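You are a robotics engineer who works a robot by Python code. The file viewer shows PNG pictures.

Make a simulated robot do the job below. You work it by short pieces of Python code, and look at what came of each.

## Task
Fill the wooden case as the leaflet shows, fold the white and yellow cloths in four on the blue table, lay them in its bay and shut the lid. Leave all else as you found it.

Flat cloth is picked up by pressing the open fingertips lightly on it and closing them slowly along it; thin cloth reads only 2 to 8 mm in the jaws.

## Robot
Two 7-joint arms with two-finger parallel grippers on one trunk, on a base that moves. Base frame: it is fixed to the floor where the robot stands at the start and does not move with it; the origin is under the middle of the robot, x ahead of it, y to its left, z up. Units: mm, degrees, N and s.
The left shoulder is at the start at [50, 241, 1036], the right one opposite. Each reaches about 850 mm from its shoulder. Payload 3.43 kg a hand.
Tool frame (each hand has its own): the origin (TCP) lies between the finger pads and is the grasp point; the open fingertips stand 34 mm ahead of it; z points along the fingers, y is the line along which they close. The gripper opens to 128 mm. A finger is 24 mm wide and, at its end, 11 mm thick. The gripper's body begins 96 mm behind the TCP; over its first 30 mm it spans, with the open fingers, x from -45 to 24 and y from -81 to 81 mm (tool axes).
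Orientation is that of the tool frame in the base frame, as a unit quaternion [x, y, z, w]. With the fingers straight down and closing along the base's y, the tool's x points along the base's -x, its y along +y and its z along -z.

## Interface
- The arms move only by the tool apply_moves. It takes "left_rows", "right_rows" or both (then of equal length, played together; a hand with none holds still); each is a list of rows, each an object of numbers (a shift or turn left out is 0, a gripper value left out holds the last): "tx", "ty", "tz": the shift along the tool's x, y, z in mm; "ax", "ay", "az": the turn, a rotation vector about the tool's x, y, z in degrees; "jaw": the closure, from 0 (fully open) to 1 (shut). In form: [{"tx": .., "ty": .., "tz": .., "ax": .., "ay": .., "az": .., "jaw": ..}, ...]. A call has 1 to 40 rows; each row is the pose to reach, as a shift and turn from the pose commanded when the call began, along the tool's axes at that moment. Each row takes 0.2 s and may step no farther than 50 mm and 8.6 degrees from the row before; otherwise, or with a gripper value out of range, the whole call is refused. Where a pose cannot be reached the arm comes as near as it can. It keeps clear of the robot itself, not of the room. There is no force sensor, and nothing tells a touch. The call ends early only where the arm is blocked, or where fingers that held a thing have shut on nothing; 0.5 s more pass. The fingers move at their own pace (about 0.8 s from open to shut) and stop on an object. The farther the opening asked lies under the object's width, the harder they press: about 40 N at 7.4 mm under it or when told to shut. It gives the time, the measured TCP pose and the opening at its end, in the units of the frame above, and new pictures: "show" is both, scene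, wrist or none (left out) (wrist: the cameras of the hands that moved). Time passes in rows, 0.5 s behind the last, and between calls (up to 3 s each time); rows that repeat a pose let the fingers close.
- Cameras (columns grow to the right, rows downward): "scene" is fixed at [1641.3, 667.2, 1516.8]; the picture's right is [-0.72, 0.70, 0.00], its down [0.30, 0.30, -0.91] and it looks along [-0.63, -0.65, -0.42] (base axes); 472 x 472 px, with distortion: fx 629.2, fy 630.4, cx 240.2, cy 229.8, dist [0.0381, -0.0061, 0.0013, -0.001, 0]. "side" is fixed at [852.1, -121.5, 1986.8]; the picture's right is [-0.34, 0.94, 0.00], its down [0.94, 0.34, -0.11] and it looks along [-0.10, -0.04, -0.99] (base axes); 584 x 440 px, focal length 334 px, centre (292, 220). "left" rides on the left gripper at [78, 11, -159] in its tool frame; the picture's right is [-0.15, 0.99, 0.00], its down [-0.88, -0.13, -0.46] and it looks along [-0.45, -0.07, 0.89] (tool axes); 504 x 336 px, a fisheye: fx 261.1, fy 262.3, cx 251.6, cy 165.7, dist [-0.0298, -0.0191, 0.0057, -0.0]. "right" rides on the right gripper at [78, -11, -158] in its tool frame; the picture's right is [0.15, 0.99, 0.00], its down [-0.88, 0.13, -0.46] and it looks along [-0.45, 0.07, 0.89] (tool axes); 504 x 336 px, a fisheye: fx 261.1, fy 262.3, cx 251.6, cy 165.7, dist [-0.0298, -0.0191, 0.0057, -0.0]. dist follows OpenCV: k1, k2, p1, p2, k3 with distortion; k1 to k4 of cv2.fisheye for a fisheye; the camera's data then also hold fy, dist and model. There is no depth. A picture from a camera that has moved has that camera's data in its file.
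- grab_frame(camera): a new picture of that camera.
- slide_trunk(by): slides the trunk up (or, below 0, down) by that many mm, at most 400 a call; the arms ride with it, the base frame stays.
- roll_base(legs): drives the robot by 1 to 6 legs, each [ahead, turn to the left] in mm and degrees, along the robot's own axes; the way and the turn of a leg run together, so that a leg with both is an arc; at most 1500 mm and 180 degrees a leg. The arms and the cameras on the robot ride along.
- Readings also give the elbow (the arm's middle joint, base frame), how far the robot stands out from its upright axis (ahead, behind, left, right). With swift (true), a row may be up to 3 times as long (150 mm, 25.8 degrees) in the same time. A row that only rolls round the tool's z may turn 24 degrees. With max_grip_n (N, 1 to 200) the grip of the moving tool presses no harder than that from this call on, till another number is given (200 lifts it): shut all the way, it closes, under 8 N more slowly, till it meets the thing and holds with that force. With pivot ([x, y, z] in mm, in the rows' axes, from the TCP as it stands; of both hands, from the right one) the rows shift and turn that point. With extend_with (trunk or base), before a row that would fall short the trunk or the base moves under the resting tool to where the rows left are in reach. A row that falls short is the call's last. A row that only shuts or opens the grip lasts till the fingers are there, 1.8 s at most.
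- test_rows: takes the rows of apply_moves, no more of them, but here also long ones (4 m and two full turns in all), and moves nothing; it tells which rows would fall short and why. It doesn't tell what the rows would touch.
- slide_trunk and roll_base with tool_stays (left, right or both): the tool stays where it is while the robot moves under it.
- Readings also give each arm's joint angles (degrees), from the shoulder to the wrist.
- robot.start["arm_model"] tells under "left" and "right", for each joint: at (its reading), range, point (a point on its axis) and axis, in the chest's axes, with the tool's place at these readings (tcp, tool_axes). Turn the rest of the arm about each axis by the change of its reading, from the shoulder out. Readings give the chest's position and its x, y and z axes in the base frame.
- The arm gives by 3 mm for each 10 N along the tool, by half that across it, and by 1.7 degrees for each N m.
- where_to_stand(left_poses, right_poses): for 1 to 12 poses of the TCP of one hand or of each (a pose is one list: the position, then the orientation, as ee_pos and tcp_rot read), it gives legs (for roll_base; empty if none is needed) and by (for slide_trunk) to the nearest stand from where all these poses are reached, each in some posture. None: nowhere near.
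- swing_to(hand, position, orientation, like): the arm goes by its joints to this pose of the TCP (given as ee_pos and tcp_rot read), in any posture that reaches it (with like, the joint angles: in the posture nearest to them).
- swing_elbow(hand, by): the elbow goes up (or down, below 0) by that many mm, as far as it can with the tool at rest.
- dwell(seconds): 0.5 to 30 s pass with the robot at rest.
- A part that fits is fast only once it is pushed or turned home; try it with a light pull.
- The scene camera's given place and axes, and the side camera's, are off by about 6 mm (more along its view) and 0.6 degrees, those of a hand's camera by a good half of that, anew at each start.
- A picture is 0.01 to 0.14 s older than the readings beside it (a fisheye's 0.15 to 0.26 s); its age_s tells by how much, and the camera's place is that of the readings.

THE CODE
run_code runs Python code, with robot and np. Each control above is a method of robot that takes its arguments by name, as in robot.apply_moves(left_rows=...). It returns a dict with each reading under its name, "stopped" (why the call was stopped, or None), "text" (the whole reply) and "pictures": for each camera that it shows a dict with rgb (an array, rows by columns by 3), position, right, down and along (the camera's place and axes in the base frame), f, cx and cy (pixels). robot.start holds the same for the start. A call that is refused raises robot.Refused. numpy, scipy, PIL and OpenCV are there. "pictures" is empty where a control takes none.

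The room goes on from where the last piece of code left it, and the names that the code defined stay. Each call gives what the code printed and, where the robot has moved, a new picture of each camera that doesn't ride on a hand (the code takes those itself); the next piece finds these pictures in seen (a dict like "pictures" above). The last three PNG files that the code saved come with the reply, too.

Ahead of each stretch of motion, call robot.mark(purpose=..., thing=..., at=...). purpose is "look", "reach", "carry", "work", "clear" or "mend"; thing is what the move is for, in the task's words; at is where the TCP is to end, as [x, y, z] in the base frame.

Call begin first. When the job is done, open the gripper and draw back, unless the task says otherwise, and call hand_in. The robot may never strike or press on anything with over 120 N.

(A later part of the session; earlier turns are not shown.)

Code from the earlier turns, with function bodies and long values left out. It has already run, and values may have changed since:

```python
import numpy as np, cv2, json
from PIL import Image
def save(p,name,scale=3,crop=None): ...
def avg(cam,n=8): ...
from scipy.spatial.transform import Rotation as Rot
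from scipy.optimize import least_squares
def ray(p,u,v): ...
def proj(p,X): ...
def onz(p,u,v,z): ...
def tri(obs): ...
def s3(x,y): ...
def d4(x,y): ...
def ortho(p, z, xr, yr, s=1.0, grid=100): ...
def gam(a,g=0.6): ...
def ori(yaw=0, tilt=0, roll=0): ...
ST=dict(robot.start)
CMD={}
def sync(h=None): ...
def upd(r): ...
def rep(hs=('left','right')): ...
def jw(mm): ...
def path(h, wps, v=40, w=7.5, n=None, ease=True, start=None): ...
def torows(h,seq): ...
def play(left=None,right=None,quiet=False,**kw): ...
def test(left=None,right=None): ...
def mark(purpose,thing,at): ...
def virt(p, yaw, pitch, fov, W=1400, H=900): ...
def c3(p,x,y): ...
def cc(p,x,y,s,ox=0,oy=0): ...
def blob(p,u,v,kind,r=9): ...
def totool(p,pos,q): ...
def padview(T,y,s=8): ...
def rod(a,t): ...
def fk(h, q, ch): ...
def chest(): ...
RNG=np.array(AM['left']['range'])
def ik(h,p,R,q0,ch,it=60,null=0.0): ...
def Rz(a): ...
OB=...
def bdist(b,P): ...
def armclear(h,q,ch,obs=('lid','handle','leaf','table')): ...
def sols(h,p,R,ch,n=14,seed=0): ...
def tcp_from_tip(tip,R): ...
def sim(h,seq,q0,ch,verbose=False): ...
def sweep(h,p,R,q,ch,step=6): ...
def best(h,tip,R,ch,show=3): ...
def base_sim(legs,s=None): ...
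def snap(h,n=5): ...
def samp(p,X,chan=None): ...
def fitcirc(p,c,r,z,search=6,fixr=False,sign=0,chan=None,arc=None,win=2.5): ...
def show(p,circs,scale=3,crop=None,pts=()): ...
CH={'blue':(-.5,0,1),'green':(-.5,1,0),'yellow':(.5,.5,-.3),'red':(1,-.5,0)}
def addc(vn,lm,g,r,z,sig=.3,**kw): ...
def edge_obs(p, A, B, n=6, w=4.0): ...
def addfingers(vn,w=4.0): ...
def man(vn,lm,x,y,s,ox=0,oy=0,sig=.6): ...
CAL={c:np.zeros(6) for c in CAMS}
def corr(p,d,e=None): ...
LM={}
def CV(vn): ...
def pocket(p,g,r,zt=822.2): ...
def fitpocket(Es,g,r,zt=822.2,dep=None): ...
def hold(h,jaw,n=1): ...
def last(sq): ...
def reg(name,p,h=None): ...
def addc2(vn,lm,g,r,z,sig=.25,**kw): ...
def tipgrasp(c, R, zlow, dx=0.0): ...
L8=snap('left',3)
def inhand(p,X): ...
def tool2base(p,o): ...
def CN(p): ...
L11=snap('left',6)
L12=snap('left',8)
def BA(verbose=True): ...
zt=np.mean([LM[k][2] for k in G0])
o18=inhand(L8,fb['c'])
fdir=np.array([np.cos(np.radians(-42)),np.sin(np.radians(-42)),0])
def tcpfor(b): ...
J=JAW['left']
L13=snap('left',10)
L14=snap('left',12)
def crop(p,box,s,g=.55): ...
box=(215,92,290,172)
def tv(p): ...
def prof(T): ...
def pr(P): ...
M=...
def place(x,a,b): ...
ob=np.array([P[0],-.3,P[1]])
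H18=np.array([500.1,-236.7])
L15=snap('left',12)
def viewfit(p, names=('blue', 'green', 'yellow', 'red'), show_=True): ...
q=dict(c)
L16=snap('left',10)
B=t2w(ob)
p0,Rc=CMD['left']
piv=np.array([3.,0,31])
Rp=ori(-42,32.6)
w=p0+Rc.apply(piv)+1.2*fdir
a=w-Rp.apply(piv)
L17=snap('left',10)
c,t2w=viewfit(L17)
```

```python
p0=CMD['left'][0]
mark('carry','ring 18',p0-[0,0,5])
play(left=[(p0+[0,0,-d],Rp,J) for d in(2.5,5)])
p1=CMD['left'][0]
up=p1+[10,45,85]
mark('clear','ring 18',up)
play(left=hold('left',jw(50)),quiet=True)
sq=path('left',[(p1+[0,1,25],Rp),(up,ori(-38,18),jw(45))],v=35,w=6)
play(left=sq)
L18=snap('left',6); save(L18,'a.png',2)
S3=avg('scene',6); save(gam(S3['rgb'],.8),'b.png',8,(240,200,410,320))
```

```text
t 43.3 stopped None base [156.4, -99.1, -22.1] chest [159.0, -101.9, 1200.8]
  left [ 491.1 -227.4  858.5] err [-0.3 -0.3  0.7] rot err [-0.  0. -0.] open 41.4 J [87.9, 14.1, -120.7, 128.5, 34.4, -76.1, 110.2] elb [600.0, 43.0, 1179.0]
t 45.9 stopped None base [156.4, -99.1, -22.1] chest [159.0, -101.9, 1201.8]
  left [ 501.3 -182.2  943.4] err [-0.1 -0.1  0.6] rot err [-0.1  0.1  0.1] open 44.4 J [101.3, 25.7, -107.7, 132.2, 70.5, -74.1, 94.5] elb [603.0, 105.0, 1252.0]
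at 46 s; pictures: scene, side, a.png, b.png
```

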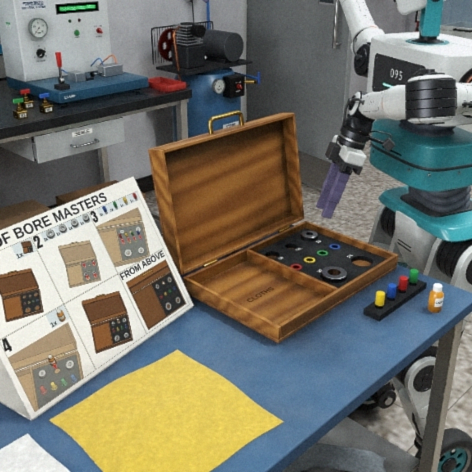

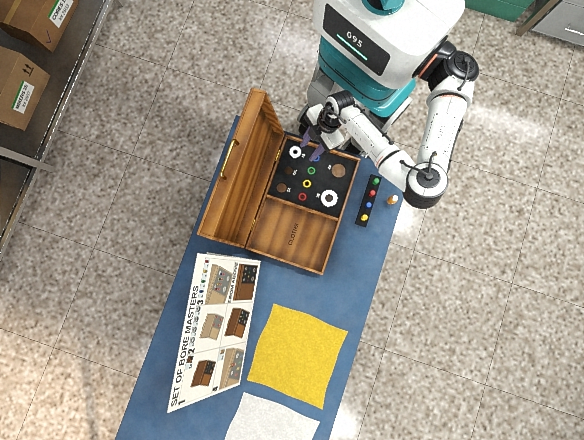

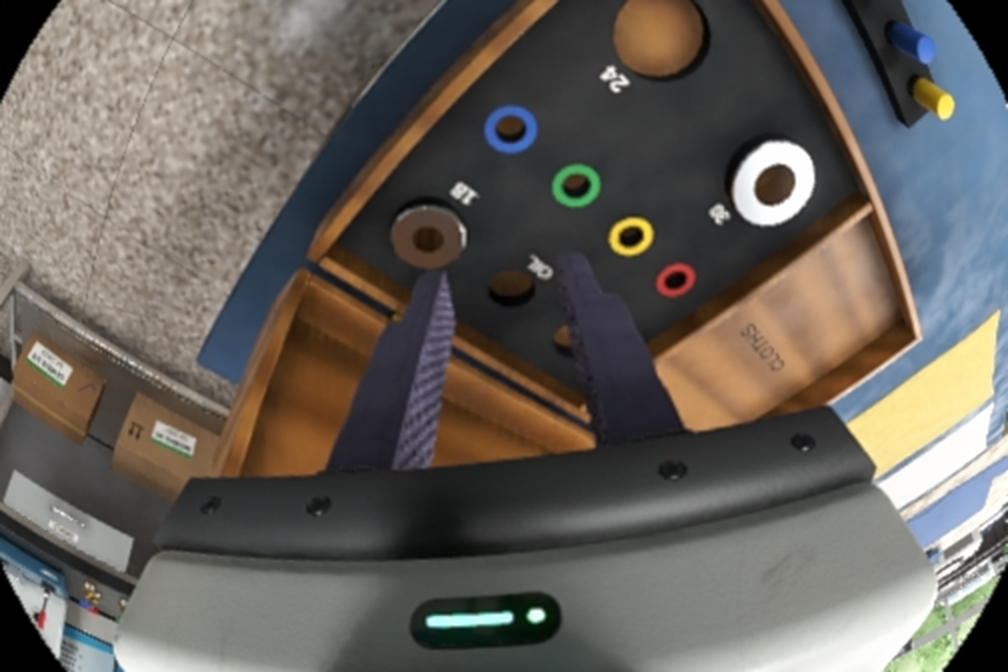

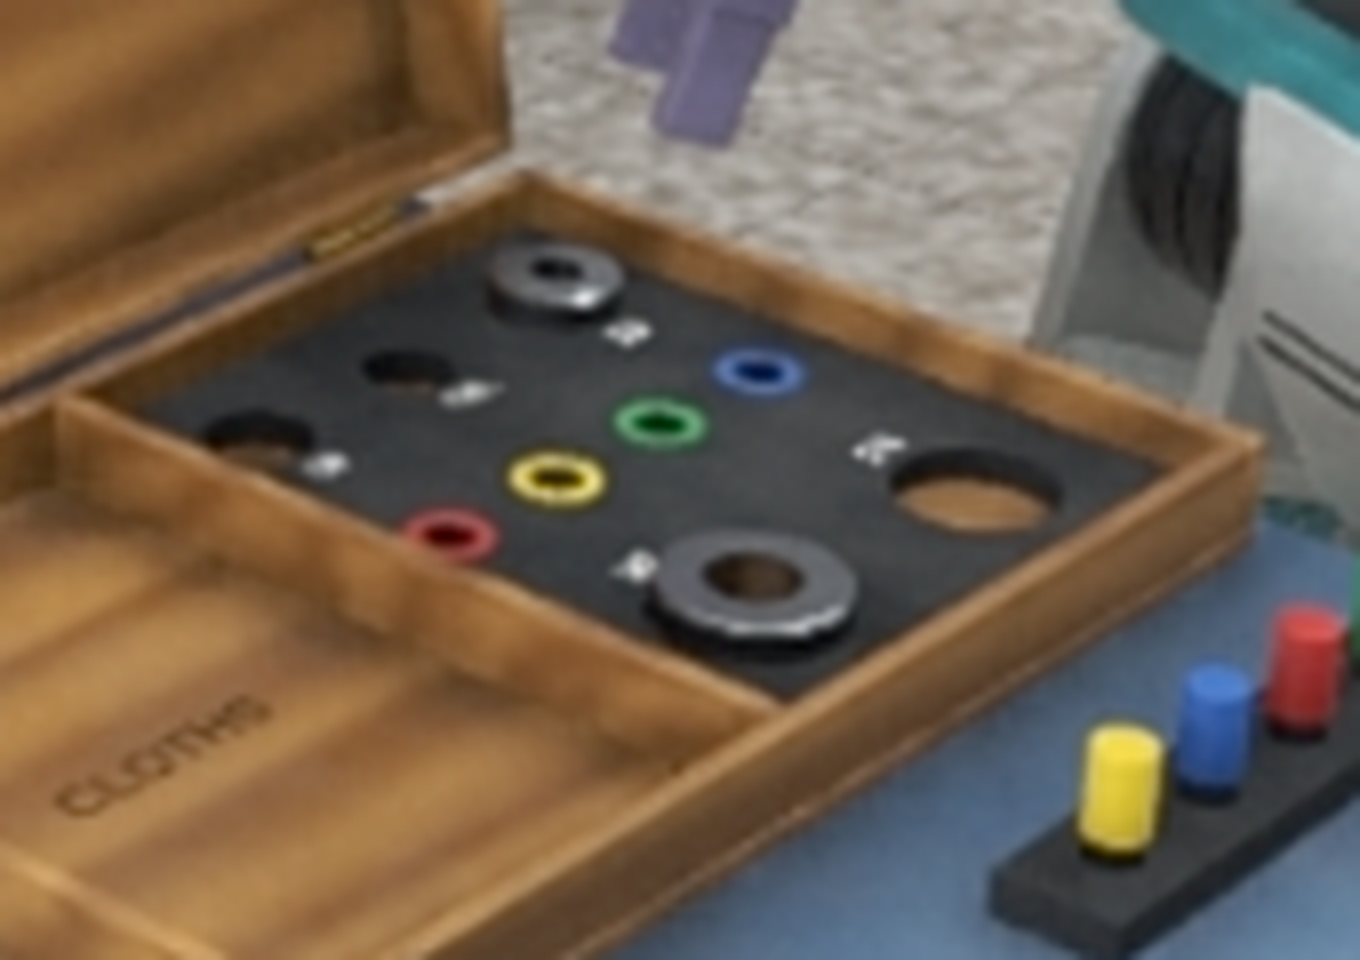

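```python
c18,_=viewfit(L18); sc3=corr(S3,CAL['scene']); D3=avg('side',6); sd3=corr(D3,CAL['side'])
for nm,g,r,ro in(('r30',(616.6,-68.2),14.7,28.3),('r18',(500.1,-236.7),8.5,20.3)):
    ob_=[]
    for p in(c18,sc3,sd3):
        f=fitcirc(p,g,r,834.5,search=4,chan=(-1,-1,-1)); ob_.append((p,*f['uv'])); 
    print(nm,tri(ob_),[onz(*o,834.5) for o in ob_])
for hd in(10,15,20,25):
  ch=(156,-99,1200,hd); print('heading',hd)
  for nm,h,tip,R in [('r24','right',(673,-376,815),ori(80,24)),('r12','right',(835,-369,815),ori(72,28)),('h24','right',(507,-68,830),ori(70,24)),('h12','right',(635,-239,830),ori(-10,28))]:
    print(' ',nm); best(h,tip,R,ch,1)
```

```text
view offset [-0.33, 0.06, 0.42, -0.0, 0.01, -0.01] n 4 res 0.05
r30 (array([616.2, -68.2, 834.2]), [0.0, 0.1, 0.1]) [array([615.8, -68.3, 834.5]), array([616.5, -67.8, 834.5]), array([616.3, -68.3, 834.5])]
r18 (array([ 499.9, -236. ,  834.5]), [0.2, 0.2, 0.2]) [array([ 499.9, -236.2,  834.5]), array([ 499.9, -235.8,  834.5]), array([ 500.1, -236. ,  834.5])]
heading 10
  r24
     [  18.2   54.9  -13.3   90.7 -102.3   86.   118.9] [ 364.8 -561.7 1032.9] (18, 'body', 'lid') 29
  r12
     [  84.6   41.8 -121.5   37.5  -32.4   60.1   94.9] [ 517.5 -477.  1166.6] (13, 'body', 'lid') 26
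  h24
     [ 109.5   21.1 -138.4  129.1   46.8  -33.5   69. ] [ 542.2 -376.2 1284.2] (44, 'fore', 'lid') 9
  h12
     [   2.4   -9.1   -8.3  125.7  -21.4 -102.4   17.2] [ 270.2 -270.7  895.5] (2, 'body', 'lid') 13
heading 15
  r24
     [   4.2   55.     2.9   94.6 -103.4   87.9  118.5] [ 364.3 -556.2 1024.7] (18, 'body', 'lid') 27
  r12
     [  85.8   52.8 -119.7   47.3  -37.1   56.9   97.7] [ 521.1 -495.6 1175.4] (13, 'body', 'lid') 27
  h24
     [ 109.5   26.8 -140.3  133.1 -137.8   36.6 -106.9] [ 562.2 -372.7 1279.6] (43, 'fore', 'lid') 7
  h12
     [  -0.5   -9.1   -3.2  129.8  -21.6 -102.6   16.2] [ 270.3 -265.9  893.9] (2, 'body', 'lid') 12
heading 20
  r24
     [  90.2   90.5 -115.8   97.9  -69.8   51.8  115.4] [ 406.1 -594.6 1191.3] (18, 'body', 'lid') 31
  r12
     [ 52.7  62.2 -57.2  54.3 -75.9  68.6 108.9] [ 501.9 -513.3 1112. ] (13, 'body', 'lid') 46
  h24
     [  -2.3    8.   -19.9  137.1   19.  -109.3  -18.4] [ 303.8 -340.5  891.5] (42, 'fore', 'lid') 6
  h12
     [  -3.3  -12.4    3.7  133.9  -23.  -101.4   12.4] [ 265.4 -246.3  896.2] (2, 'body', 'lid') 10
heading 25
  r24
     [  91.6   99.5 -117.1  100.4  -71.1   52.5  114.5] [ 403.5 -590.3 1189.9] (18, 'body', 'lid') 30
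  r12
     [ 41.4  70.5 -49.   59.7 -72.8  66.4 109.2] [ 504.2 -519.5 1120.3] (13, 'body', 'lid') 49
  h24
     [  -8.8    1.1  -11.5  140.9   13.2 -111.2  -26.5] [ 278.4 -310.1  890.6] (62, 'fore', 'lid') 3
  h12
     [ -59.3  138.    17.4  137.7 -140.6   60.6  -36. ] [ 580.5 -391.3 1303.1] (2, 'body', 'lid') 6
at 46 s; pictures: none, as the robot has not moved
```

```python
def fam(h,tip,R,ch,q0,step=8):
    p=tcp_from_tip(tip,R); q,e,a,pts=ik(h,p,R,q0,ch,100)
    if e>1: print('   unreach',e); return
    for s in sweep(h,p,R,q,ch,step):
        if abs(s[0][2])>95: print('    ',s[0],s[1],s[2],armclear(h,s[0],ch,('handle',)))
for ch in[(156,-99,1200,12),(156,-99,1228,15)]:
    print(ch)
    print('h24 y70'); fam('right',(507,-68,828),ori(70,24),ch,[109,21,-138,129,47,-33,69])
    print('h24 y45'); fam('right',(507,-68,828),ori(45,24),ch,[109,21,-138,129,47,-33,69])
    print('h12'); fam('right',(635,-239,828),ori(-15,28),ch,[110,17,-140,127,45,-55,128])
```

```text
(156, -99, 1200, 12)
h24 y70
     [ 112.8   19.  -143.2  130.5   40.4  -30.9   78.6] [ 547.6 -353.8 1300.4] (57, 'fore', 'lid') (88, 'fore', 'handle')
     [ 103.8   28.3 -133.4  130.5   47.9  -39.9   62.8] [ 552.  -398.3 1253.5] (25, 'fore', 'lid') (55, 'fore', 'handle')
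     [  97.2   33.  -126.4  130.5   50.1  -45.7   55.5] [ 549.6 -420.7 1222.1] (4, 'fore', 'lid') (41, 'fore', 'handle')
     [  89.3   37.1 -118.   130.5   51.1  -51.7   48.8] [ 543.2 -439.9 1187.6] (-19, 'fore', 'lid') (38, 'fore', 'handle')
     [  81.5   39.8 -109.8  130.5   51.3  -57.1   43.5] [ 534.4 -453.1 1156.4] (-38, 'fore', 'lid') (45, 'fore', 'handle')
     [  73.8   41.5 -101.7  130.5   50.9  -62.    39. ] [ 524.  -462.1 1127.5] (-56, 'fore', 'lid') (57, 'fore', 'handle')
h24 y45
     [ 111.9   10.1 -140.1  133.1   39.5  -46.5  112.1] [ 548.4 -304.8 1300.3] (88, 'fore', 'lid') (114, 'fore', 'handle')
     [ 106.3   16.1 -135.   133.2   41.7  -51.9  103.7] [ 557.4 -334.  1271. ] (63, 'fore', 'lid') (79, 'up', 'handle')
     [  91.2   27.1 -120.9  133.2   42.9  -64.4   87.8] [ 559.  -388.5 1195.5] (2, 'fore', 'lid') (17, 'up', 'handle')
     [  82.9   30.8 -113.   133.2   42.2  -70.    81.1] [ 551.5 -407.3 1158.2] (-23, 'fore', 'lid') (14, 'up', 'handle')
     [  74.8   33.2 -105.3  133.2   41.   -75.    75.2] [ 540.5 -420.6 1124. ] (-48, 'fore', 'lid') (31, 'up', 'handle')
     [ 66.7  34.5 -97.5 133.2  39.4 -79.5  69.7] [ 526.8 -429.5 1092.1] (-51, 'fore', 'lid') (51, 'up', 'handle')
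h12
     [ 70.   49.6 -96.5 125.9  39.7 -88.9 108.5] [ 499.2 -500.9 1124. ] (-63, 'fore', 'lid') (59, 'fore', 'handle')
     [  77.2   48.8 -104.5  125.9   41.8  -85.7  112.2] [ 508.5 -495.9 1146.4] (-59, 'fore', 'lid') (54, 'fore', 'handle')
     [  84.3   47.2 -112.6  125.9   43.9  -82.2  116. ] [ 517.3 -488.3 1170. ] (-51, 'fore', 'lid') (50, 'fore', 'handle')
     [  91.4   44.7 -120.7  125.9   45.9  -78.2  120.1] [ 525.4 -477.5 1195.3] (-38, 'fore', 'lid') (44, 'fore', 'handle')
     [  98.4   41.1 -128.9  125.9   47.8  -73.5  124.6] [ 532.6 -462.  1223. ] (-22, 'fore', 'lid') (41, 'fore', 'handle')
     [ 105.2   36.1 -137.2  125.9   49.7  -67.8  129.9] [ 538.4 -439.9 1253.6] (-4, 'fore', 'lid') (43, 'fore', 'handle')
(156, -99, 1228, 15)
h24 y70
     [  97.7   31.7 -134.3  130.    40.1  -42.2   65.8] [ 567.2 -394.5 1250.6] (25, 'fore', 'lid') (44, 'fore', 'handle')
     [  91.6   36.1 -127.5  130.    42.4  -46.8   58.4] [ 561.8 -415.9 1222.9] (5, 'fore', 'lid') (33, 'fore', 'handle')
     [  83.9   40.1 -119.1  130.    43.9  -51.9   51.3] [ 552.5 -435.2 1192. ] (-16, 'fore', 'lid') (30, 'fore', 'handle')
     [  76.3   42.8 -110.9  130.    44.5  -56.4   45.5] [ 541.6 -449.  1164.2] (-33, 'fore', 'lid') (39, 'fore', 'handle')
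     [  68.7   44.4 -102.8  130.    44.5  -60.5   40.6] [ 529.4 -458.8 1138.7] (-49, 'fore', 'lid') (52, 'fore', 'handle')
h24 y45
     [ 105.1   13.2 -141.9  132.4   33.4  -50.9  114.1] [ 570.  -298.4 1292. ] (88, 'fore', 'lid') (104, 'fore', 'handle')
     [  99.8   19.1 -136.7  132.4   35.1  -55.4  105.8] [ 575.1 -327.8 1264.3] (63, 'fore', 'lid') (68, 'up', 'handle')
     [  85.8   29.7 -122.8  132.4   36.1  -65.4   89.9] [ 569.3 -381.9 1196.9] (5, 'fore', 'lid') (9, 'up', 'handle')
     [  77.5   33.6 -114.6  132.4   35.5  -70.3   82.6] [ 558.5 -402.7 1162. ] (-20, 'fore', 'lid') (7, 'up', 'handle')
     [  69.4   36.1 -106.5  132.4   34.5  -74.5   76.3] [ 544.7 -417.6 1130.5] (-44, 'fore', 'lid') (26, 'up', 'handle')
     [ 61.3  37.6 -98.5 132.4  33.1 -78.3  70.5] [ 528.7 -428.1 1101.6] (-54, 'fore', 'lid') (47, 'up', 'handle')
h12
     [  68.1   52.3 -100.5  125.5   35.6  -85.8  112.2] [ 509.6 -495.5 1148.1] (-59, 'fore', 'lid') (53, 'fore', 'handle')
     [  75.2   51.2 -108.6  125.5   37.4  -83.   116. ] [ 519.8 -488.9 1168.3] (-52, 'fore', 'lid') (48, 'fore', 'handle')
     [  82.2   49.3 -116.7  125.5   39.3  -79.9  119.9] [ 529.7 -479.8 1189.7] (-41, 'fore', 'lid') (41, 'fore', 'handle')
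     [  89.1   46.6 -124.8  125.5   41.   -76.3  124.3] [ 539.3 -467.3 1213. ] (-28, 'fore', 'lid') (35, 'fore', 'handle')
     [  95.9   42.7 -133.   125.5   42.8  -72.   129.2] [ 548.3 -449.8 1238.8] (-13, 'fore', 'lid') (33, 'fore', 'handle')
at 46 s; pictures: none, as the robot has not moved
```

```python
def torso(h,q,ch):
    tp,tR,pts,_=fk(h,q,ch); s=np.linspace(0,1,7)[:,None]; R=Rz(ch[3]); c=np.array(ch[:3])
    bx=[(c+R@[10,0,0],R,np.array([100,105,50.]),40),(c+R@[0,0,-330],R,np.array([110,100,160.]),40)]
    G=np.array([[x,y,z] for x in(-45,24) for y in(-81,0,81) for z in(-96,-145)]+[[x,y,z] for x in(70,100) for y in(-35,35) for z in(-150,-180)])
    o=[]
    for Pn,r in((pts[1]+(.4+.6*s)*(pts[3]-pts[1]),52),(pts[3]+s*(pts[5]-pts[3]),48),(tp+G@tR.T,0)):
        o.append(min(bdist(b[:3],Pn).min()-b[3]-r for b in bx))
    return round(min(o))
def limbclear(h,q,ch):
    tp,tR,pts,_=fk(h,q,ch); s=np.linspace(0,1,13)[:,None]
    return round(min(bdist(OB[o],Pn).min()-r for o in('lid','handle','table','case') for Pn,r in((pts[1]+s*(pts[3]-pts[1]),58),(pts[3]+s*(pts[5]-pts[3]),50))))
def famB(h,tip,R,ch,q0,step=7):
    p=tcp_from_tip(tip,R); q,e,a,pts=ik(h,p,R,q0,ch,100)
    if e>1: print('   unreach',e); return
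    for s in sweep(h,p,R,q,ch,step):
        lc,tc=limbclear(h,s[0],ch),torso(h,s[0],ch)
        if lc>-10 and tc>-10: print('    ',s[0],s[1],'lid',lc,'torso',tc)
for ch in[(156,-99,1200,10),(156,-99,1200,0),(156,-99,1130,10)]:
    print(ch)
    print('h24 y60'); famB('right',(507,-68,828),ori(60,24),ch,[5,0,-37,126,22,-109,-30])
    print('h12'); famB('right',(635,-239,828),ori(-10,28),ch,[2.4,-9.1,-8.3,125.7,-21.4,-102.4,17.2])
```

```text
(156, -99, 1200, 10)
h24 y60
     [ 114.4   11.4 -143.5  130.6   36.8  -34.1   96.6] [ 536.8 -326.8 1312.1] lid 77 torso 69
     [ 111.1   15.5 -140.1  130.6   40.4  -37.5   89.4] [ 542.4 -347.1 1294.6] lid 63 torso 69
     [ 106.9   20.  -135.8  130.6   43.4  -41.6   82.1] [ 546.4 -369.1 1272.3] lid 46 torso 69
     [ 101.4   24.7 -130.2  130.6   45.6  -46.7   74.7] [ 547.8 -392.3 1244.1] lid 24 torso 69
     [  94.8   29.1 -123.6  130.6   46.9  -52.1   67.9] [ 545.5 -413.5 1212.4] lid 2 torso 69
     [ 18.9  22.5 -47.1 130.6  29.  -99.   12.4] [ 371.  -412.8  928.1] lid 1 torso 69
     [  13.5   17.4  -41.6  130.6   24.6 -102.3    5.6] [ 344.2 -391.7  911.9] lid 19 torso 60
     [   8.9   12.   -37.   130.6   20.  -105.    -1.2] [ 318.5 -368.5  900.4] lid 38 torso 48
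     [   5.     6.5  -33.   130.6   15.1 -107.1   -8. ] [ 294.4 -343.9  893.4] lid 56 torso 30
     [  -1.4   -4.9  -26.4  130.6    5.  -109.5  -22. ] [ 251.  -291.2  891.5] lid 88 torso -9
h12
     [ 105.4   35.6 -137.3  125.5   47.9  -64.8  124.7] [ 527.2 -450.5 1255. ] lid -8 torso 116
     [   7.1   10.7  -19.8  125.5   -5.8 -107.    38.4] [ 311.5 -367.9  898.7] lid 2 torso 76
     [   5.1    4.4  -15.8  125.5  -11.1 -106.    31.4] [ 296.  -337.7  893.3] lid 16 torso 59
     [   3.4   -2.2  -12.1  125.5  -16.3 -104.3   24.3] [ 281.7 -305.3  892.1] lid 30 torso 31
(156, -99, 1200, 0)
h24 y60
     [ 117.9   -2.1 -142.9  122.6   39.9  -23.6   96.1] [ 486.8 -316.7 1330.8] lid 86 torso 45
     [ 115.5    1.  -140.6  122.6   44.2  -26.3   89. ] [ 492.7 -332.7 1319.6] lid 77 torso 52
     [ 112.4    4.6 -137.7  122.6   48.1  -29.9   81.8] [ 498.4 -351.4 1304.4] lid 65 torso 60
     [ 108.3    8.7 -133.8  122.6   51.2  -34.4   74.5] [ 503.4 -373.  1283.7] lid 50 torso 68
     [ 102.8   13.5 -128.6  122.6   53.3  -40.3   67.1] [ 506.3 -397.  1255.6] lid 28 torso 78
     [  96.2   18.  -122.3  122.6   54.2  -46.8   60.2] [ 505.5 -419.7 1221.9] lid 5 torso 82
     [ 33.4  20.  -61.2 122.6  36.6 -92.8  15.5] [ 377.6 -429.5  956.9] lid -4 torso 82
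     [ 26.4  15.8 -54.5 122.6  31.8 -97.3   8.8] [ 351.  -408.8  934. ] lid 13 torso 71
     [  20.4   11.2  -48.7  122.6   26.8 -101.1    2. ] [ 325.5 -385.5  916.8] lid 31 torso 56
     [  15.2    6.3  -43.8  122.6   21.6 -104.1   -4.8] [ 301.3 -360.3  905. ] lid 49 torso 39
     [  10.7    1.2  -39.6  122.6   16.2 -106.3  -11.6] [ 278.8 -334.   898. ] lid 65 torso 17
h12
     [ 111.4   15.4 -142.5  116.7   55.   -51.8  126.4] [ 493.  -410.7 1295.6] lid 16 torso 81
     [ 106.1   21.2 -135.8  116.7   53.6  -58.2  120.7] [ 492.5 -439.4 1267.9] lid -1 torso 92
     [  18.6   12.   -34.2  116.7    1.  -105.2   44.8] [ 319.3 -393.7  915.7] lid -7 torso 78
     [  15.1    6.5  -29.4  116.7   -4.8 -104.9   37.8] [ 303.6 -365.4  906.1] lid 5 torso 63
     [  12.1    0.6  -24.9  116.7  -10.5 -104.    30.8] [ 288.8 -334.9  900.6] lid 19 torso 43
     [   9.5   -5.7  -20.6  116.7  -16.2 -102.4   23.8] [ 275.1 -302.3  899.5] lid 33 torso 12
(156, -99, 1130, 10)
h24 y60
     [ 132.5    9.3 -143.3  135.4   50.8  -24.1   93.6] [ 488.1 -324.  1326.1] lid 82 torso 66
     [ 129.2   13.4 -140.3  135.4   55.3  -28.4   86.2] [ 499.5 -343.5 1310.5] lid 70 torso 71
     [ 124.3   18.6 -135.8  135.4   59.1  -34.5   78.7] [ 512.7 -368.1 1286.1] lid 52 torso 71
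     [ 118.3   23.8 -130.2  135.4   61.2  -41.3   72.3] [ 523.8 -392.  1256. ] lid 30 torso 71
     [ 111.7   28.3 -123.9  135.4   62.   -48.1   67.2] [ 531.2 -412.2 1223.3] lid 8 torso 71
h12
   unreach 28.059781661181255
at 46 s; pictures: none, as the robot has not moved
```

```python
def oriT(yaw,tilt): return ori(yaw,tilt)*Rot.from_euler('z',180,degrees=True)   # camera on the upper side
ch=(156,-99,1200,0)
def allfam(h,tip,R,ch,n=30,k=4):
    p=tcp_from_tip(tip,R); seenb=set()
    for s in sols(h,p,R,ch,n):
        key=(s[0][1]>90,s[0][5]>0,s[0][2]>0,s[0][4]>0)
        if key in seenb: continue
        seenb.add(key); sw=sweep(h,p,R,s[0],ch,10)
        if not sw: continue
        b=max(sw,key=lambda t:t[3]); print('    ',b[0],b[1],'limb',limbclear(h,b[0],ch),b[2],'margin',round(b[3]),'n',len(sw))
for nm,h,tip,R in[('r24','right',(675,-373,818),oriT(65,62)),('r12','right',(838,-367,818),oriT(52,62)),('pres','right',(520,-130,1150),oriT(72,62)),('take','left',(520,-130,1145),ori(-18,0)),('h12','left',(635,-239,823),ori(-25,0)),('h24','left',(507,-68,823),ori(-18,0))]:
    print(nm); allfam(h,tip,R,ch)
r1=CV('R1'); print(fitcirc(r1,(672,-378),11.5,823.3,search=8,chan=(-1,-1,-1))['c'],fitcirc(r1,(833,-370),17,823.3,search=8,chan=(1,1,1))['c'])
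```

```text
r24
     [  43.7   64.4  -72.7   73.6  -24.9   48.5 -105.5] [ 314.7 -611.5 1094.9] limb 124 (40, 'body', 'table') margin 66 n 19
     [  84.6    5.9  136.6   73.6  113.3   99.  -154.7] [ 510.3 -385.7 1156.8] limb -16 (-15, 'fore', 'lid') margin 10 n 3
     [  39.4   63.7  -66.1   73.6  -29.2   49.4 -103.1] [ 309.8 -610.  1086.3] limb 124 (40, 'body', 'table') margin 66 n 18
     [ 14.5  46.7 -14.6  73.6 111.2 -66.6  94.3] [ 279.1 -562.1  995.3] limb 124 (40, 'body', 'table') margin 48 n 12
     [  83.7    5.   134.9   73.6  -64.8 -100.3   25.9] [ 510.2 -381.2 1152.3] limb -22 (-20, 'fore', 'lid') margin 12 n 2
r12
     [  73.3    5.7  123.3   38.7  138.    80.8 -122. ] [ 496.8 -387.4 1101.5] limb -59 (-54, 'up', 'lid') margin 24 n 4
     [ 46.4  34.3 -38.5  38.7 -63.4  56.3 -88.6] [ 407.3 -504.4 1029.6] limb 70 (40, 'body', 'table') margin 37 n 20
     [ 48.5  36.2 -47.2  38.7 -55.   54.  -90.2] [ 408.9 -511.2 1038.5] limb 72 (40, 'body', 'table') margin 37 n 19
     [  76.6   35.7 -135.1   38.7 -145.7  -49.7   60.3] [ 455.7 -509.6 1126. ] limb 49 (40, 'body', 'table') margin 12 n 2
     [ 42.7  28.5 -17.5  38.7  96.4 -62.8  93.7] [ 406.9 -482.7 1010.7] limb 58 (40, 'body', 'table') margin 37 n 22
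     [ 45.5  33.3 -34.5  38.7 -67.3  57.4 -87.9] [ 406.8 -500.8 1025.6] limb 68 (40, 'body', 'table') margin 37 n 20
     [ 42.4  27.5 -14.4  38.7  93.4 -63.8  93.8] [ 407.4 -478.9 1008.4] limb 56 (40, 'body', 'table') margin 37 n 21
     [ 42.4  27.4 -14.2  38.7  93.2 -63.9  93.8] [ 407.4 -478.6 1008.2] limb 56 (40, 'body', 'table') margin 37 n 21
pres
     [ 136.2   68.1 -121.1  138.7  -56.3   25.4  -15.6] [ 304.3 -621.5 1287.6] limb 110 (77, 'body', 'lid') margin 5 n 17
     [-21.9 121.4  33.5 138.7 157.  -16.2 134. ] [ 285.2 -599.1 1352.3] limb 110 (77, 'body', 'lid') margin 5 n 4
     [-25.9 118.6  38.4 138.7 -34.3  17.9 -35.5] [ 289.8 -606.3 1336.5] limb 110 (77, 'body', 'lid') margin 5 n 13
     [ 153.2   61.9 -140.5  138.7  143.7  -18.3  146.4] [ 290.7 -607.7 1333.2] limb 110 (77, 'body', 'lid') margin 5 n 4
     [ -11.   135.5   18.3  138.7 -144.   -18.3   78.2] [ 267.5 -553.1 1417.6] limb 110 (77, 'body', 'lid') margin 5 n 3
take
     [ 133.8    6.5 -101.2   87.7  133.6  -88.    57.9] [ 432.7  157.7 1411.9] limb 316 (201, 'body', 'lid') margin 27 n 6
     [ 138.7    5.3 -107.1   87.7  -40.9   84.4 -125.9] [ 415.3  151.6 1429.4] limb 316 (201, 'body', 'lid') margin 28 n 8
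h12
h24
     [  84.9   18.7 -105.   110.1   79.5  -76.2   75.3] [ 504.3  223.1 1168.2] limb 206 (154, 'body', 'table') margin 34 n 8
     [  85.3   18.6 -105.4  110.1 -100.3   75.8 -104.6] [ 504.6  222.7 1170.1] limb 206 (154, 'body', 'table') margin 34 n 8
[ 666.8 -372.   823.3] [ 827.  -364.7  823.3]
at 46 s; pictures: none, as the robot has not moved
```

```python
def one(h,tip,R,ch,q0):
    p=tcp_from_tip(tip,R); q,e,a,pts=ik(h,p,R,q0,ch,100)
    if e>1: print('    unreach',round(e)); return
    sw=sweep(h,p,R,q,ch,10) or [(q,pts[3],armclear(h,q,ch),0)]
    b=max(sw,key=lambda t:np.sort(np.minimum(t[0]-RNG[:,0],RNG[:,1]-t[0]))[:3]@[1,.3,.1]); print('    ',b[0],b[1],'limb',limbclear(h,b[0],ch),b[2],'torso',torso(h,b[0],ch),'margin',round(b[3]))
for ch in[(156,-99,1140,-7),(156,-99,1200,-5)]:
  print(ch)
  for nm,h,tip,R,q0 in[('r24','right',(671,-368,818),oriT(65,62),[43,64,-72,73,-25,48,-105]),('r12','right',(831,-362,818),oriT(52,62),[46,34,-38,39,-63,56,-88]),
     ('pres','right',(560,-90,1120),oriT(66,62),[110,60,-100,130,-56,25,-15]),('take','left',(560,-90,1115),ori(-24,0),[133,6,-101,88,133,-88,58]),
     ('h12','left',(635,-239,823),ori(-24,0),[85,0,-100,60,80,-76,75]),('hoil','left',(568,-237,855),ori(-24,0),[85,0,-100,60,80,-76,75]),('h24','left',(507,-68,823),ori(-24,0),[85,18,-105,110,80,-76,75]),('pg','left',(504,66,830),ori(-10,0),[85,18,-105,110,80,-76,75])]:
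    print(' ',nm); one(h,tip,R,ch,q0)
```

```text
(156, -99, 1140, -7)
  r24
     [ 49.2  58.6 -65.8  77.5 -41.2  52.3 -88.3] [ 283.7 -614.5 1030.4] limb 122 (40, 'body', 'table') torso 146 margin 63
  r12
     [ 63.8  34.8 -74.   43.3 -39.4  49.2 -86. ] [ 395.7 -533.5 1027.7] limb 99 (40, 'body', 'table') torso 112 margin 41
  pres
     [ 98.2  47.4 -76.  127.  -85.4  41.4  13.5] [ 369.6 -584.8 1176.6] limb 66 (64, 'fore', 'lid') torso 120 margin 17
  take
     [ 141.6   17.1 -112.4   88.6  138.5  -89.7   44.2] [ 436.   183.6 1371.7] limb 315 (206, 'body', 'lid') torso 80 margin 25
  h12
     [  92.8   -7.7 -104.7   59.7  100.1  -78.5   49. ] [ 529.9   37.  1149.7] limb 48 (-17, 'body', 'lid') torso 36 margin 15
  hoil
     [  98.5   -4.  -103.2   78.1  101.4  -78.5   63. ] [ 532.9   56.3 1181.2] limb 57 (-8, 'body', 'lid') torso 43 margin 19
  h24
     [ 101.4   25.6 -110.9  119.5   91.3  -71.1   74.8] [ 530.7  215.7 1189.7] limb 206 (154, 'body', 'lid') torso 94 margin 25
  pg
     [ 86.2  57.3 -94.9 132.9  83.  -85.5  73. ] [ 447.9  360.2 1126.1] limb 225 (161, 'body', 'table') torso 102 margin 11
(156, -99, 1200, -5)
  r24
     [ 42.2  56.  -64.3  70.6 -37.8  51.8 -97.8] [ 295.8 -601.1 1066.3] limb 122 (40, 'body', 'table') torso 143 margin 63
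  r12
     [ 61.   31.2 -80.5  31.8 -25.6  50.7 -99.2] [ 413.9 -507.8 1069.4] limb 67 (40, 'body', 'table') torso 105 margin 30
  pres
     [ 81.6  50.1 -70.3 132.1 -99.1  42.7  15.4] [ 376.5 -586.8 1175.6] limb 65 (63, 'fore', 'lid') torso 117 margin 12
  take
     [ 137.8   15.7 -115.1   94.5  135.4  -80.8   45.4] [ 442.1  184.5 1418.9] limb 315 (206, 'body', 'lid') torso 77 margin 29
  h12
     [  85.8  -12.6 -107.7   52.4   97.1  -74.2   45.6] [ 515.4   25.3 1172.2] limb 48 (-17, 'body', 'lid') torso 26 margin 10
  hoil
     [  92.1   -7.8 -107.1   73.9   97.1  -74.    61.4] [ 524.9   49.5 1205.5] limb 57 (-8, 'body', 'lid') torso 36 margin 15
  h24
     [ 76.1  26.  -96.2 114.6  73.5 -84.2  71.1] [ 514.5  230.4 1129. ] limb 206 (154, 'body', 'lid') torso 91 margin 29
  pg
     [  79.7   53.  -100.2  128.1   73.5  -79.5   72.2] [ 445.   354.6 1160.3] limb 225 (161, 'body', 'table') torso 98 margin 16
at 46 s; pictures: none, as the robot has not moved
```

```python
mark('reach','ring 24',(660,-400,835))
r=robot.roll_base(legs=[[0,15]]); upd(r); print(r['stopped'],r['robot x, y, heading'],r['left_ee_pos'])
if not r['stopped']:
    r=robot.slide_trunk(by=-50); upd(r)
sync(); rep()
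ch=chest(); Rpre=oriT(62,58); ppre=np.array([600,-510,930.])
q1,e,a,pts=ik('right',ppre,Rpre,[50,70,-70,100,-41,52,-88],ch,100); print(q1,e)
q0=np.array(ST['right_joint angles'])
for t in np.linspace(0,1,11):
    q=q0+(q1-q0)*t; tp,tR,pts,_=fk('right',q,ch); print(round(t,1),tp,'elbow',pts[3],armclear('right',q,ch),'dev',round(np.linalg.norm(np.cross(tp-CMD['right'][0],ppre-CMD['right'][0]))/np.linalg.norm(ppre-CMD['right'][0])))
```

```text
None [158.7, -101.1, -7.2] [510.1, -90.8, 943.2]
t 48.6 stopped None base [158.7, -101.0, -7.1] chest [158.9, -101.9, 1152.0]
  left [510.2 -90.4 893.7] err [0. 0. 0.] rot err [0. 0. 0.] open 44.4 J [101.3, 25.7, -107.7, 132.2, 70.4, -74.1, 94.5] elb [534.0, 213.0, 1202.0]
  right [ 495.  -696.1 1329.4] err [0. 0. 0.] rot err [0. 0. 0.] open 128.1 J [15.6, 127.8, 14.9, 85.7, -73.9, 84.6, -148.7] elb [116.0, -583.0, 1344.0]
[ 53.8  78.1 -64.1  83.7 -36.7  63.1 -85.4] 0.014096377081933306
0.0 [ 495.1 -696.6 1329.3] elbow [ 116.  -583.3 1344.1] (219, 'up', 'lid') dev 1
0.1 [ 492.3 -716.3 1280.7] elbow [ 109.6 -600.  1319. ] (219, 'up', 'lid') dev 40
0.2 [ 494.2 -725.8 1230.6] elbow [ 106.9 -614.8 1292.7] (219, 'up', 'lid') dev 71
0.3 [ 500.6 -725.3 1180.8] elbow [ 108.  -627.6 1265.8] (219, 'up', 'lid') dev 92
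0.4 [ 511.  -715.3 1132.9] elbow [ 113.  -638.2 1239. ] (219, 'up', 'lid') dev 103
0.5 [ 524.6 -696.6 1088. ] elbow [ 121.8 -646.6 1212.8] (219, 'up', 'lid') dev 105
0.6 [ 540.3 -670.1 1047.3] elbow [ 134.1 -652.7 1187.8] (219, 'up', 'lid') dev 97
0.7 [ 556.8 -636.8 1011.1] elbow [ 149.8 -656.4 1164.7] (219, 'up', 'lid') dev 82
0.8 [ 573.  -598.1  979.7] elbow [ 168.3 -657.7 1143.9] (217, 'body', 'lid') dev 59
0.9 [ 587.8 -555.4  952.9] elbow [ 189.4 -656.7 1125.9] (197, 'body', 'lid') dev 32
1.0 [ 600. -510.  930.] elbow [ 212.5 -653.4 1111. ] (160, 'body', 'table') dev 0
at 49 s; pictures: scene, side
```

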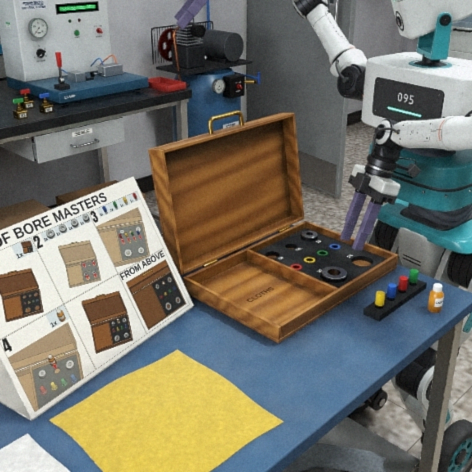

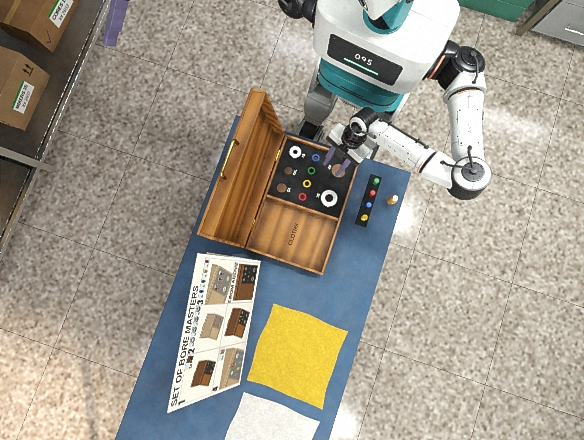

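```python
r=robot.swing_to(hand='right',position=ppre.tolist(),orientation=Rpre.as_quat().tolist(),like=q1.tolist()); upd(r)
CMD['right']=(ppre,Rpre); rep(['right'])
R3=snap('right',8); reg('R3',R3); save(R3,'a.png',3)
```

```text
t 51.4 stopped None base [158.7, -101.0, -7.1] chest [158.9, -101.8, 1150.8]
  right [ 600.2 -509.4  930.1] err [0.2 0.6 0.1] rot err [0.2 0.  0. ] open 128.1 J [53.4, 78.0, -63.3, 83.6, -37.0, 63.4, -85.1] elb [213.0, -653.0, 1109.0]
at 51 s; pictures: scene, side, a.png
```

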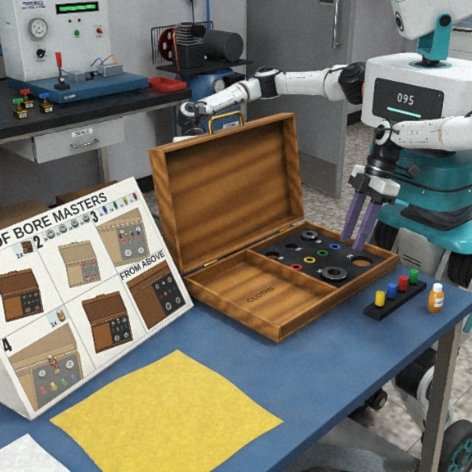

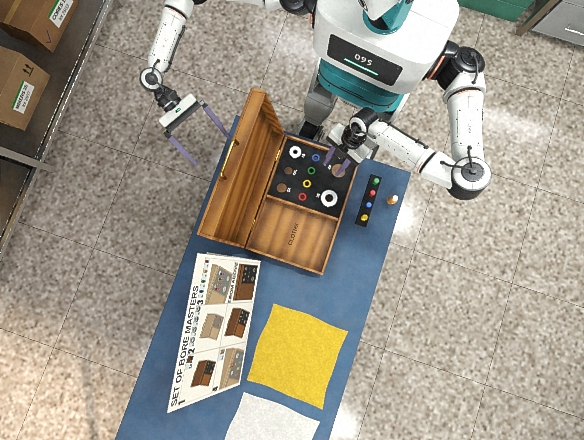

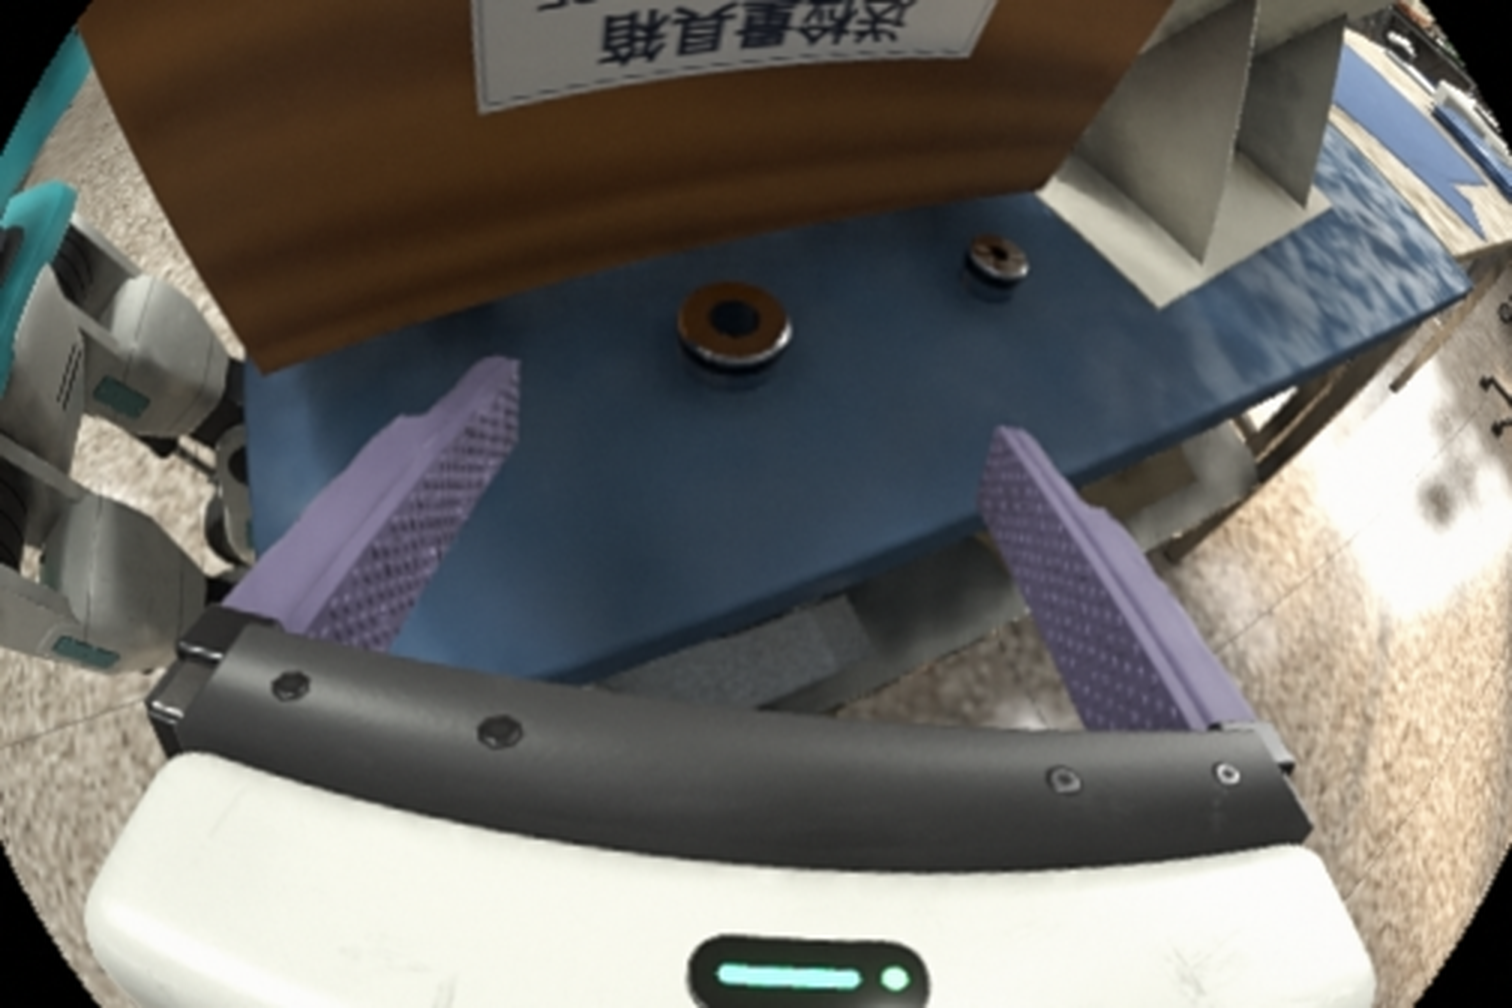

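```python
addfingers('R3')
p=CV('R3'); print(onz(*c3(p,735,318),823.3),onz(*c3(p,997,255),823.3))
addc2('R3','r24',onz(*c3(p,735,318),823.3),11.7,823.3,search=3,chan=(1,0,-1)) if False else None
addc2('R3','r24',onz(*c3(p,735,318),823.3),11.7,823.3,search=3,chan=(-1,0,1),sig=.3)
addc2('R1','r24',(666.8,-372),11.5,823.3,search=3,chan=(-1,-1,-1),sig=.3)
man('R3','r12',997,255,3,sig=.5); man('R1','r12',556,672,8,320,0,sig=.5)
man('R3','leafc',1163,307,3,sig=.5); man('R1','leafc',428,827,8,320,0,sig=.5)
man('R3','lidb0',262,373,3); man('R0','lidb0',692,490,3)
BA(2); p=CV('R3')
print(onz(*c3(p,735,318),823.3),onz(*c3(p,997,255),823.3),'lid far corner',onz(*c3(p,1042,190),LM['lidb0'][2]),'leaf',onz(*c3(p,1163,307),801))
```

```text
[ 664.2 -369.5  823.3] [ 822.3 -361.9  823.3]
R3 r24 [ 664.  -368.9  823.3] 11.3 0.15 72
R1 r24 [ 666.8 -372.   823.3] 11.3 0.24 72
{'scene': [-0.33, 0.45, -2.88, 0.06, 0.41, 0.07], 'side': [2.04, -0.53, -2.23, 0.04, 0.0, -0.0], 'left': [-0.83, 0.5, -4.69, 0.14, 0.08, -0.08], 'right': [-0.52, -0.72, 1.52, -0.23, 0.18, 0.08]} finger [-0.2 -0.2  0.4  0.2  0.4] ['L0', 'R0', 'R3']
{'L0': [0.0, -0.1, 0.1, -0.0, -0.0, -0.0], 'L1': [-0.9, -1.8, -1.2, -0.0, 0.2, -0.1], 'L12': [-0.2, 0.3, -0.4, 0.0, 0.1, 0.0], 'L3': [0.4, 0.2, 0.5, -0.0, -0.0, 0.1], 'L4': [0.2, -0.1, -0.1, 0.0, -0.0, 0.0], 'L5': [-0.0, -0.3, 1.3, 0.0, -0.0, -0.0], 'L6': [-0.2, -0.1, 4.7, -0.1, 0.1, 0.0], 'L7': [-2.1, 0.4, 0.1, -0.1, 0.1, -0.0], 'L8': [-0.1, -0.1, 0.0, 0.0, -0.0, -0.0], 'L9': [-0.7, 0.3, 1.3, 0.0, -0.0, 0.1], 'R0': [0.2, -0.1, 0.1, 0.0, -0.1, -0.0], 'R1': [-2.9, 0.8, -0.2, 0.2, 0.4, 0.4], 'R3': [0.0, 0.0, 0.0, 0.0, -0.0, -0.0]}
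{'blue': [491.4, -161.1, 822.4], 'cfl': [874.5, -1.1, 839.5], 'cfr': [446.5, -10.5, 836.3], 'green': [541.4, -160.0, 822.4], 'leafc': [935.3, -410.2, 808.4], 'lidb0': [453.2, -337.4, 838.2], 'lt1': [453.3, -341.3, 1115.8], 'pb': [593.9, 68.5, 847.1], 'pg': [503.9, 66.2, 847.1], 'pr': [548.9, 67.7, 847.1], 'py': [638.8, 69.4, 847.1], 'r12': [818.5, -365.7, 827.9], 'r18': [953.3, -32.3, 823.2], 'r24': [662.7, -372.8, 827.9], 'r30': [705.7, 110.6, 822.4], 'red': [641.4, -158.0, 822.4], 'wc': [1336.6, -119.1, 801.0], 'yc1': [1027.0, -125.2, 801.0], 'yc2': [1029.0, 148.8, 800.7], 'yc3': [1296.1, -122.2, 800.8], 'yellow': [591.4, -159.1, 822.4]}
{'S0': {'yc1': [-0.4, -0.0]}, 'D0': {'yc1': [0.4, -0.0], 'cfl': [-0.2, 0.7], 'lt1': [0.7, -0.4]}, 'L0': {'cfr': [-0.5, 0.2]}, 'R0': {}, 'R1': {'r12': [-0.1, -0.4]}, 'L3': {}, 'L1': {'yc1': [-0.0, -0.5], 'cfl': [-0.8, 0.2]}, 'L5': {}, 'L4': {}, 'L7': {}, 'L9': {}, 'L12': {}, 'L8': {}, 'L6': {}, 'R3': {}, 'fL0': 0.32, 'fR0': 0.85, 'fR3': 0.71}
[ 665.  -369.4  823.3] [ 822.9 -362.   823.3] lid far corner [ 877.4 -328.9  838.2] leaf [ 946.7 -405.2  801. ]
at 51 s; pictures: none, as the robot has not moved
```

```python
def slantgrasp(c,R,zc=814.5,over=12):
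    z=R.apply([0,0,1]); f=np.array([z[0],z[1],0]); f/=np.linalg.norm(f)
    return np.array([c[0],c[1],zc])+over*f-34*z
def settle(sq,n=2):
    p,R,j=sq[-1]; pp=sq[-2][0] if len(sq)>1 else p
    d=(p-pp); d=d/max(np.linalg.norm(d),1e-6)
    return sq[:-1]+[(p-d*min(1.0,np.linalg.norm(p-pp)*.3),R,j)]+[(p,R,j)]
Rg=oriT(65,62); g24=slantgrasp((665,-369.4),Rg); fz=Rg.apply([0,0,1]); print(g24)
sqR=path('right',[(g24-48*fz+[0,0,6],Rg,jw(72))],v=35)
HO=np.array([560,-90,1125.])   # ring top centre at the pass
RL=ori(-24,0); waitL=HO+[10,35,25+60]
sqL=path('left',[(waitL,RL,jw(70))],v=45)
ch=chest(); print(sim('right',sqR,ST['right_joint angles'],ch)[-1]); o=sim('left',sqL,ST['left_joint angles'],ch); print(o[-1]); print(len(sqR),len(sqL))
test(left=sqL,right=sqR)
```

```text
[ 657.4 -385.7  830.5]
(array([ 49. ,  64.2, -65.9,  80.3, -37.9,  54.2, -90.1]), np.float64(0.0010759320102257106), np.float64(0.0001866699138749318), array([ 264.4, -631. , 1057.5]), (65, 'body', 'table'))
(array([ 127.1,   23.5,  -85.8,   83.5,  123.6, -111. ,   50.8]), np.float64(0.0031067929960204507), np.float64(0.00024071296945896018), array([ 481.6,  207.2, 1328.3]), (270, 'body', 'handle'))
5 9
every row is in reach
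at 51 s; pictures: scene, side
```

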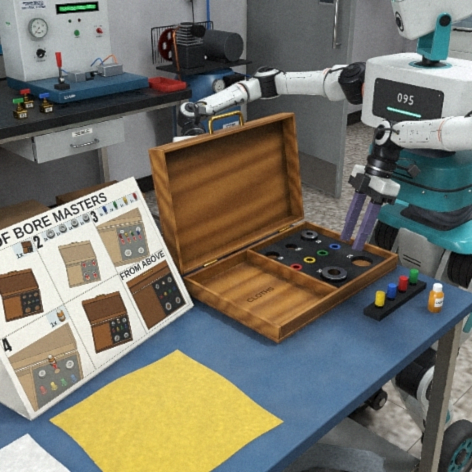

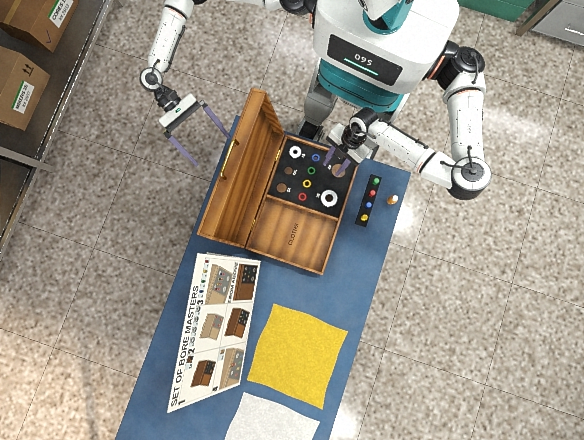

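```python
sqR=settle(path('right',[(g24-45*fz+[0,0,5],Rg,jw(70)),(g24,Rg,jw(68))],v=32))
play(right=sqR)
R4=snap('right',6); reg('R4',R4); p=CN(R4)
f=fitcirc(p,(665,-369.4),11.7,823.3,search=4,chan=(-1,0,1)); print(f['c'],f['r'],inhand(R4,f['c']))
save(R4,'a.png',2)
```

```text
t 53.5 stopped None base [158.7, -101.0, -7.1] chest [159.0, -101.9, 1150.8]
  right [ 657.4 -386.   830. ] err [ 0.  -0.3 -0.5] rot err [-0.1 -0.1  0.1] open 69.9 J [47.6, 57.6, -66.1, 78.3, -41.6, 50.1, -89.2] elb [287.0, -615.0, 1034.0]
[ 664.8 -370.6  823.3] 11.6475422596005 [ 2.1  0.2 18.2]
at 53 s; pictures: scene, side, a.png
```

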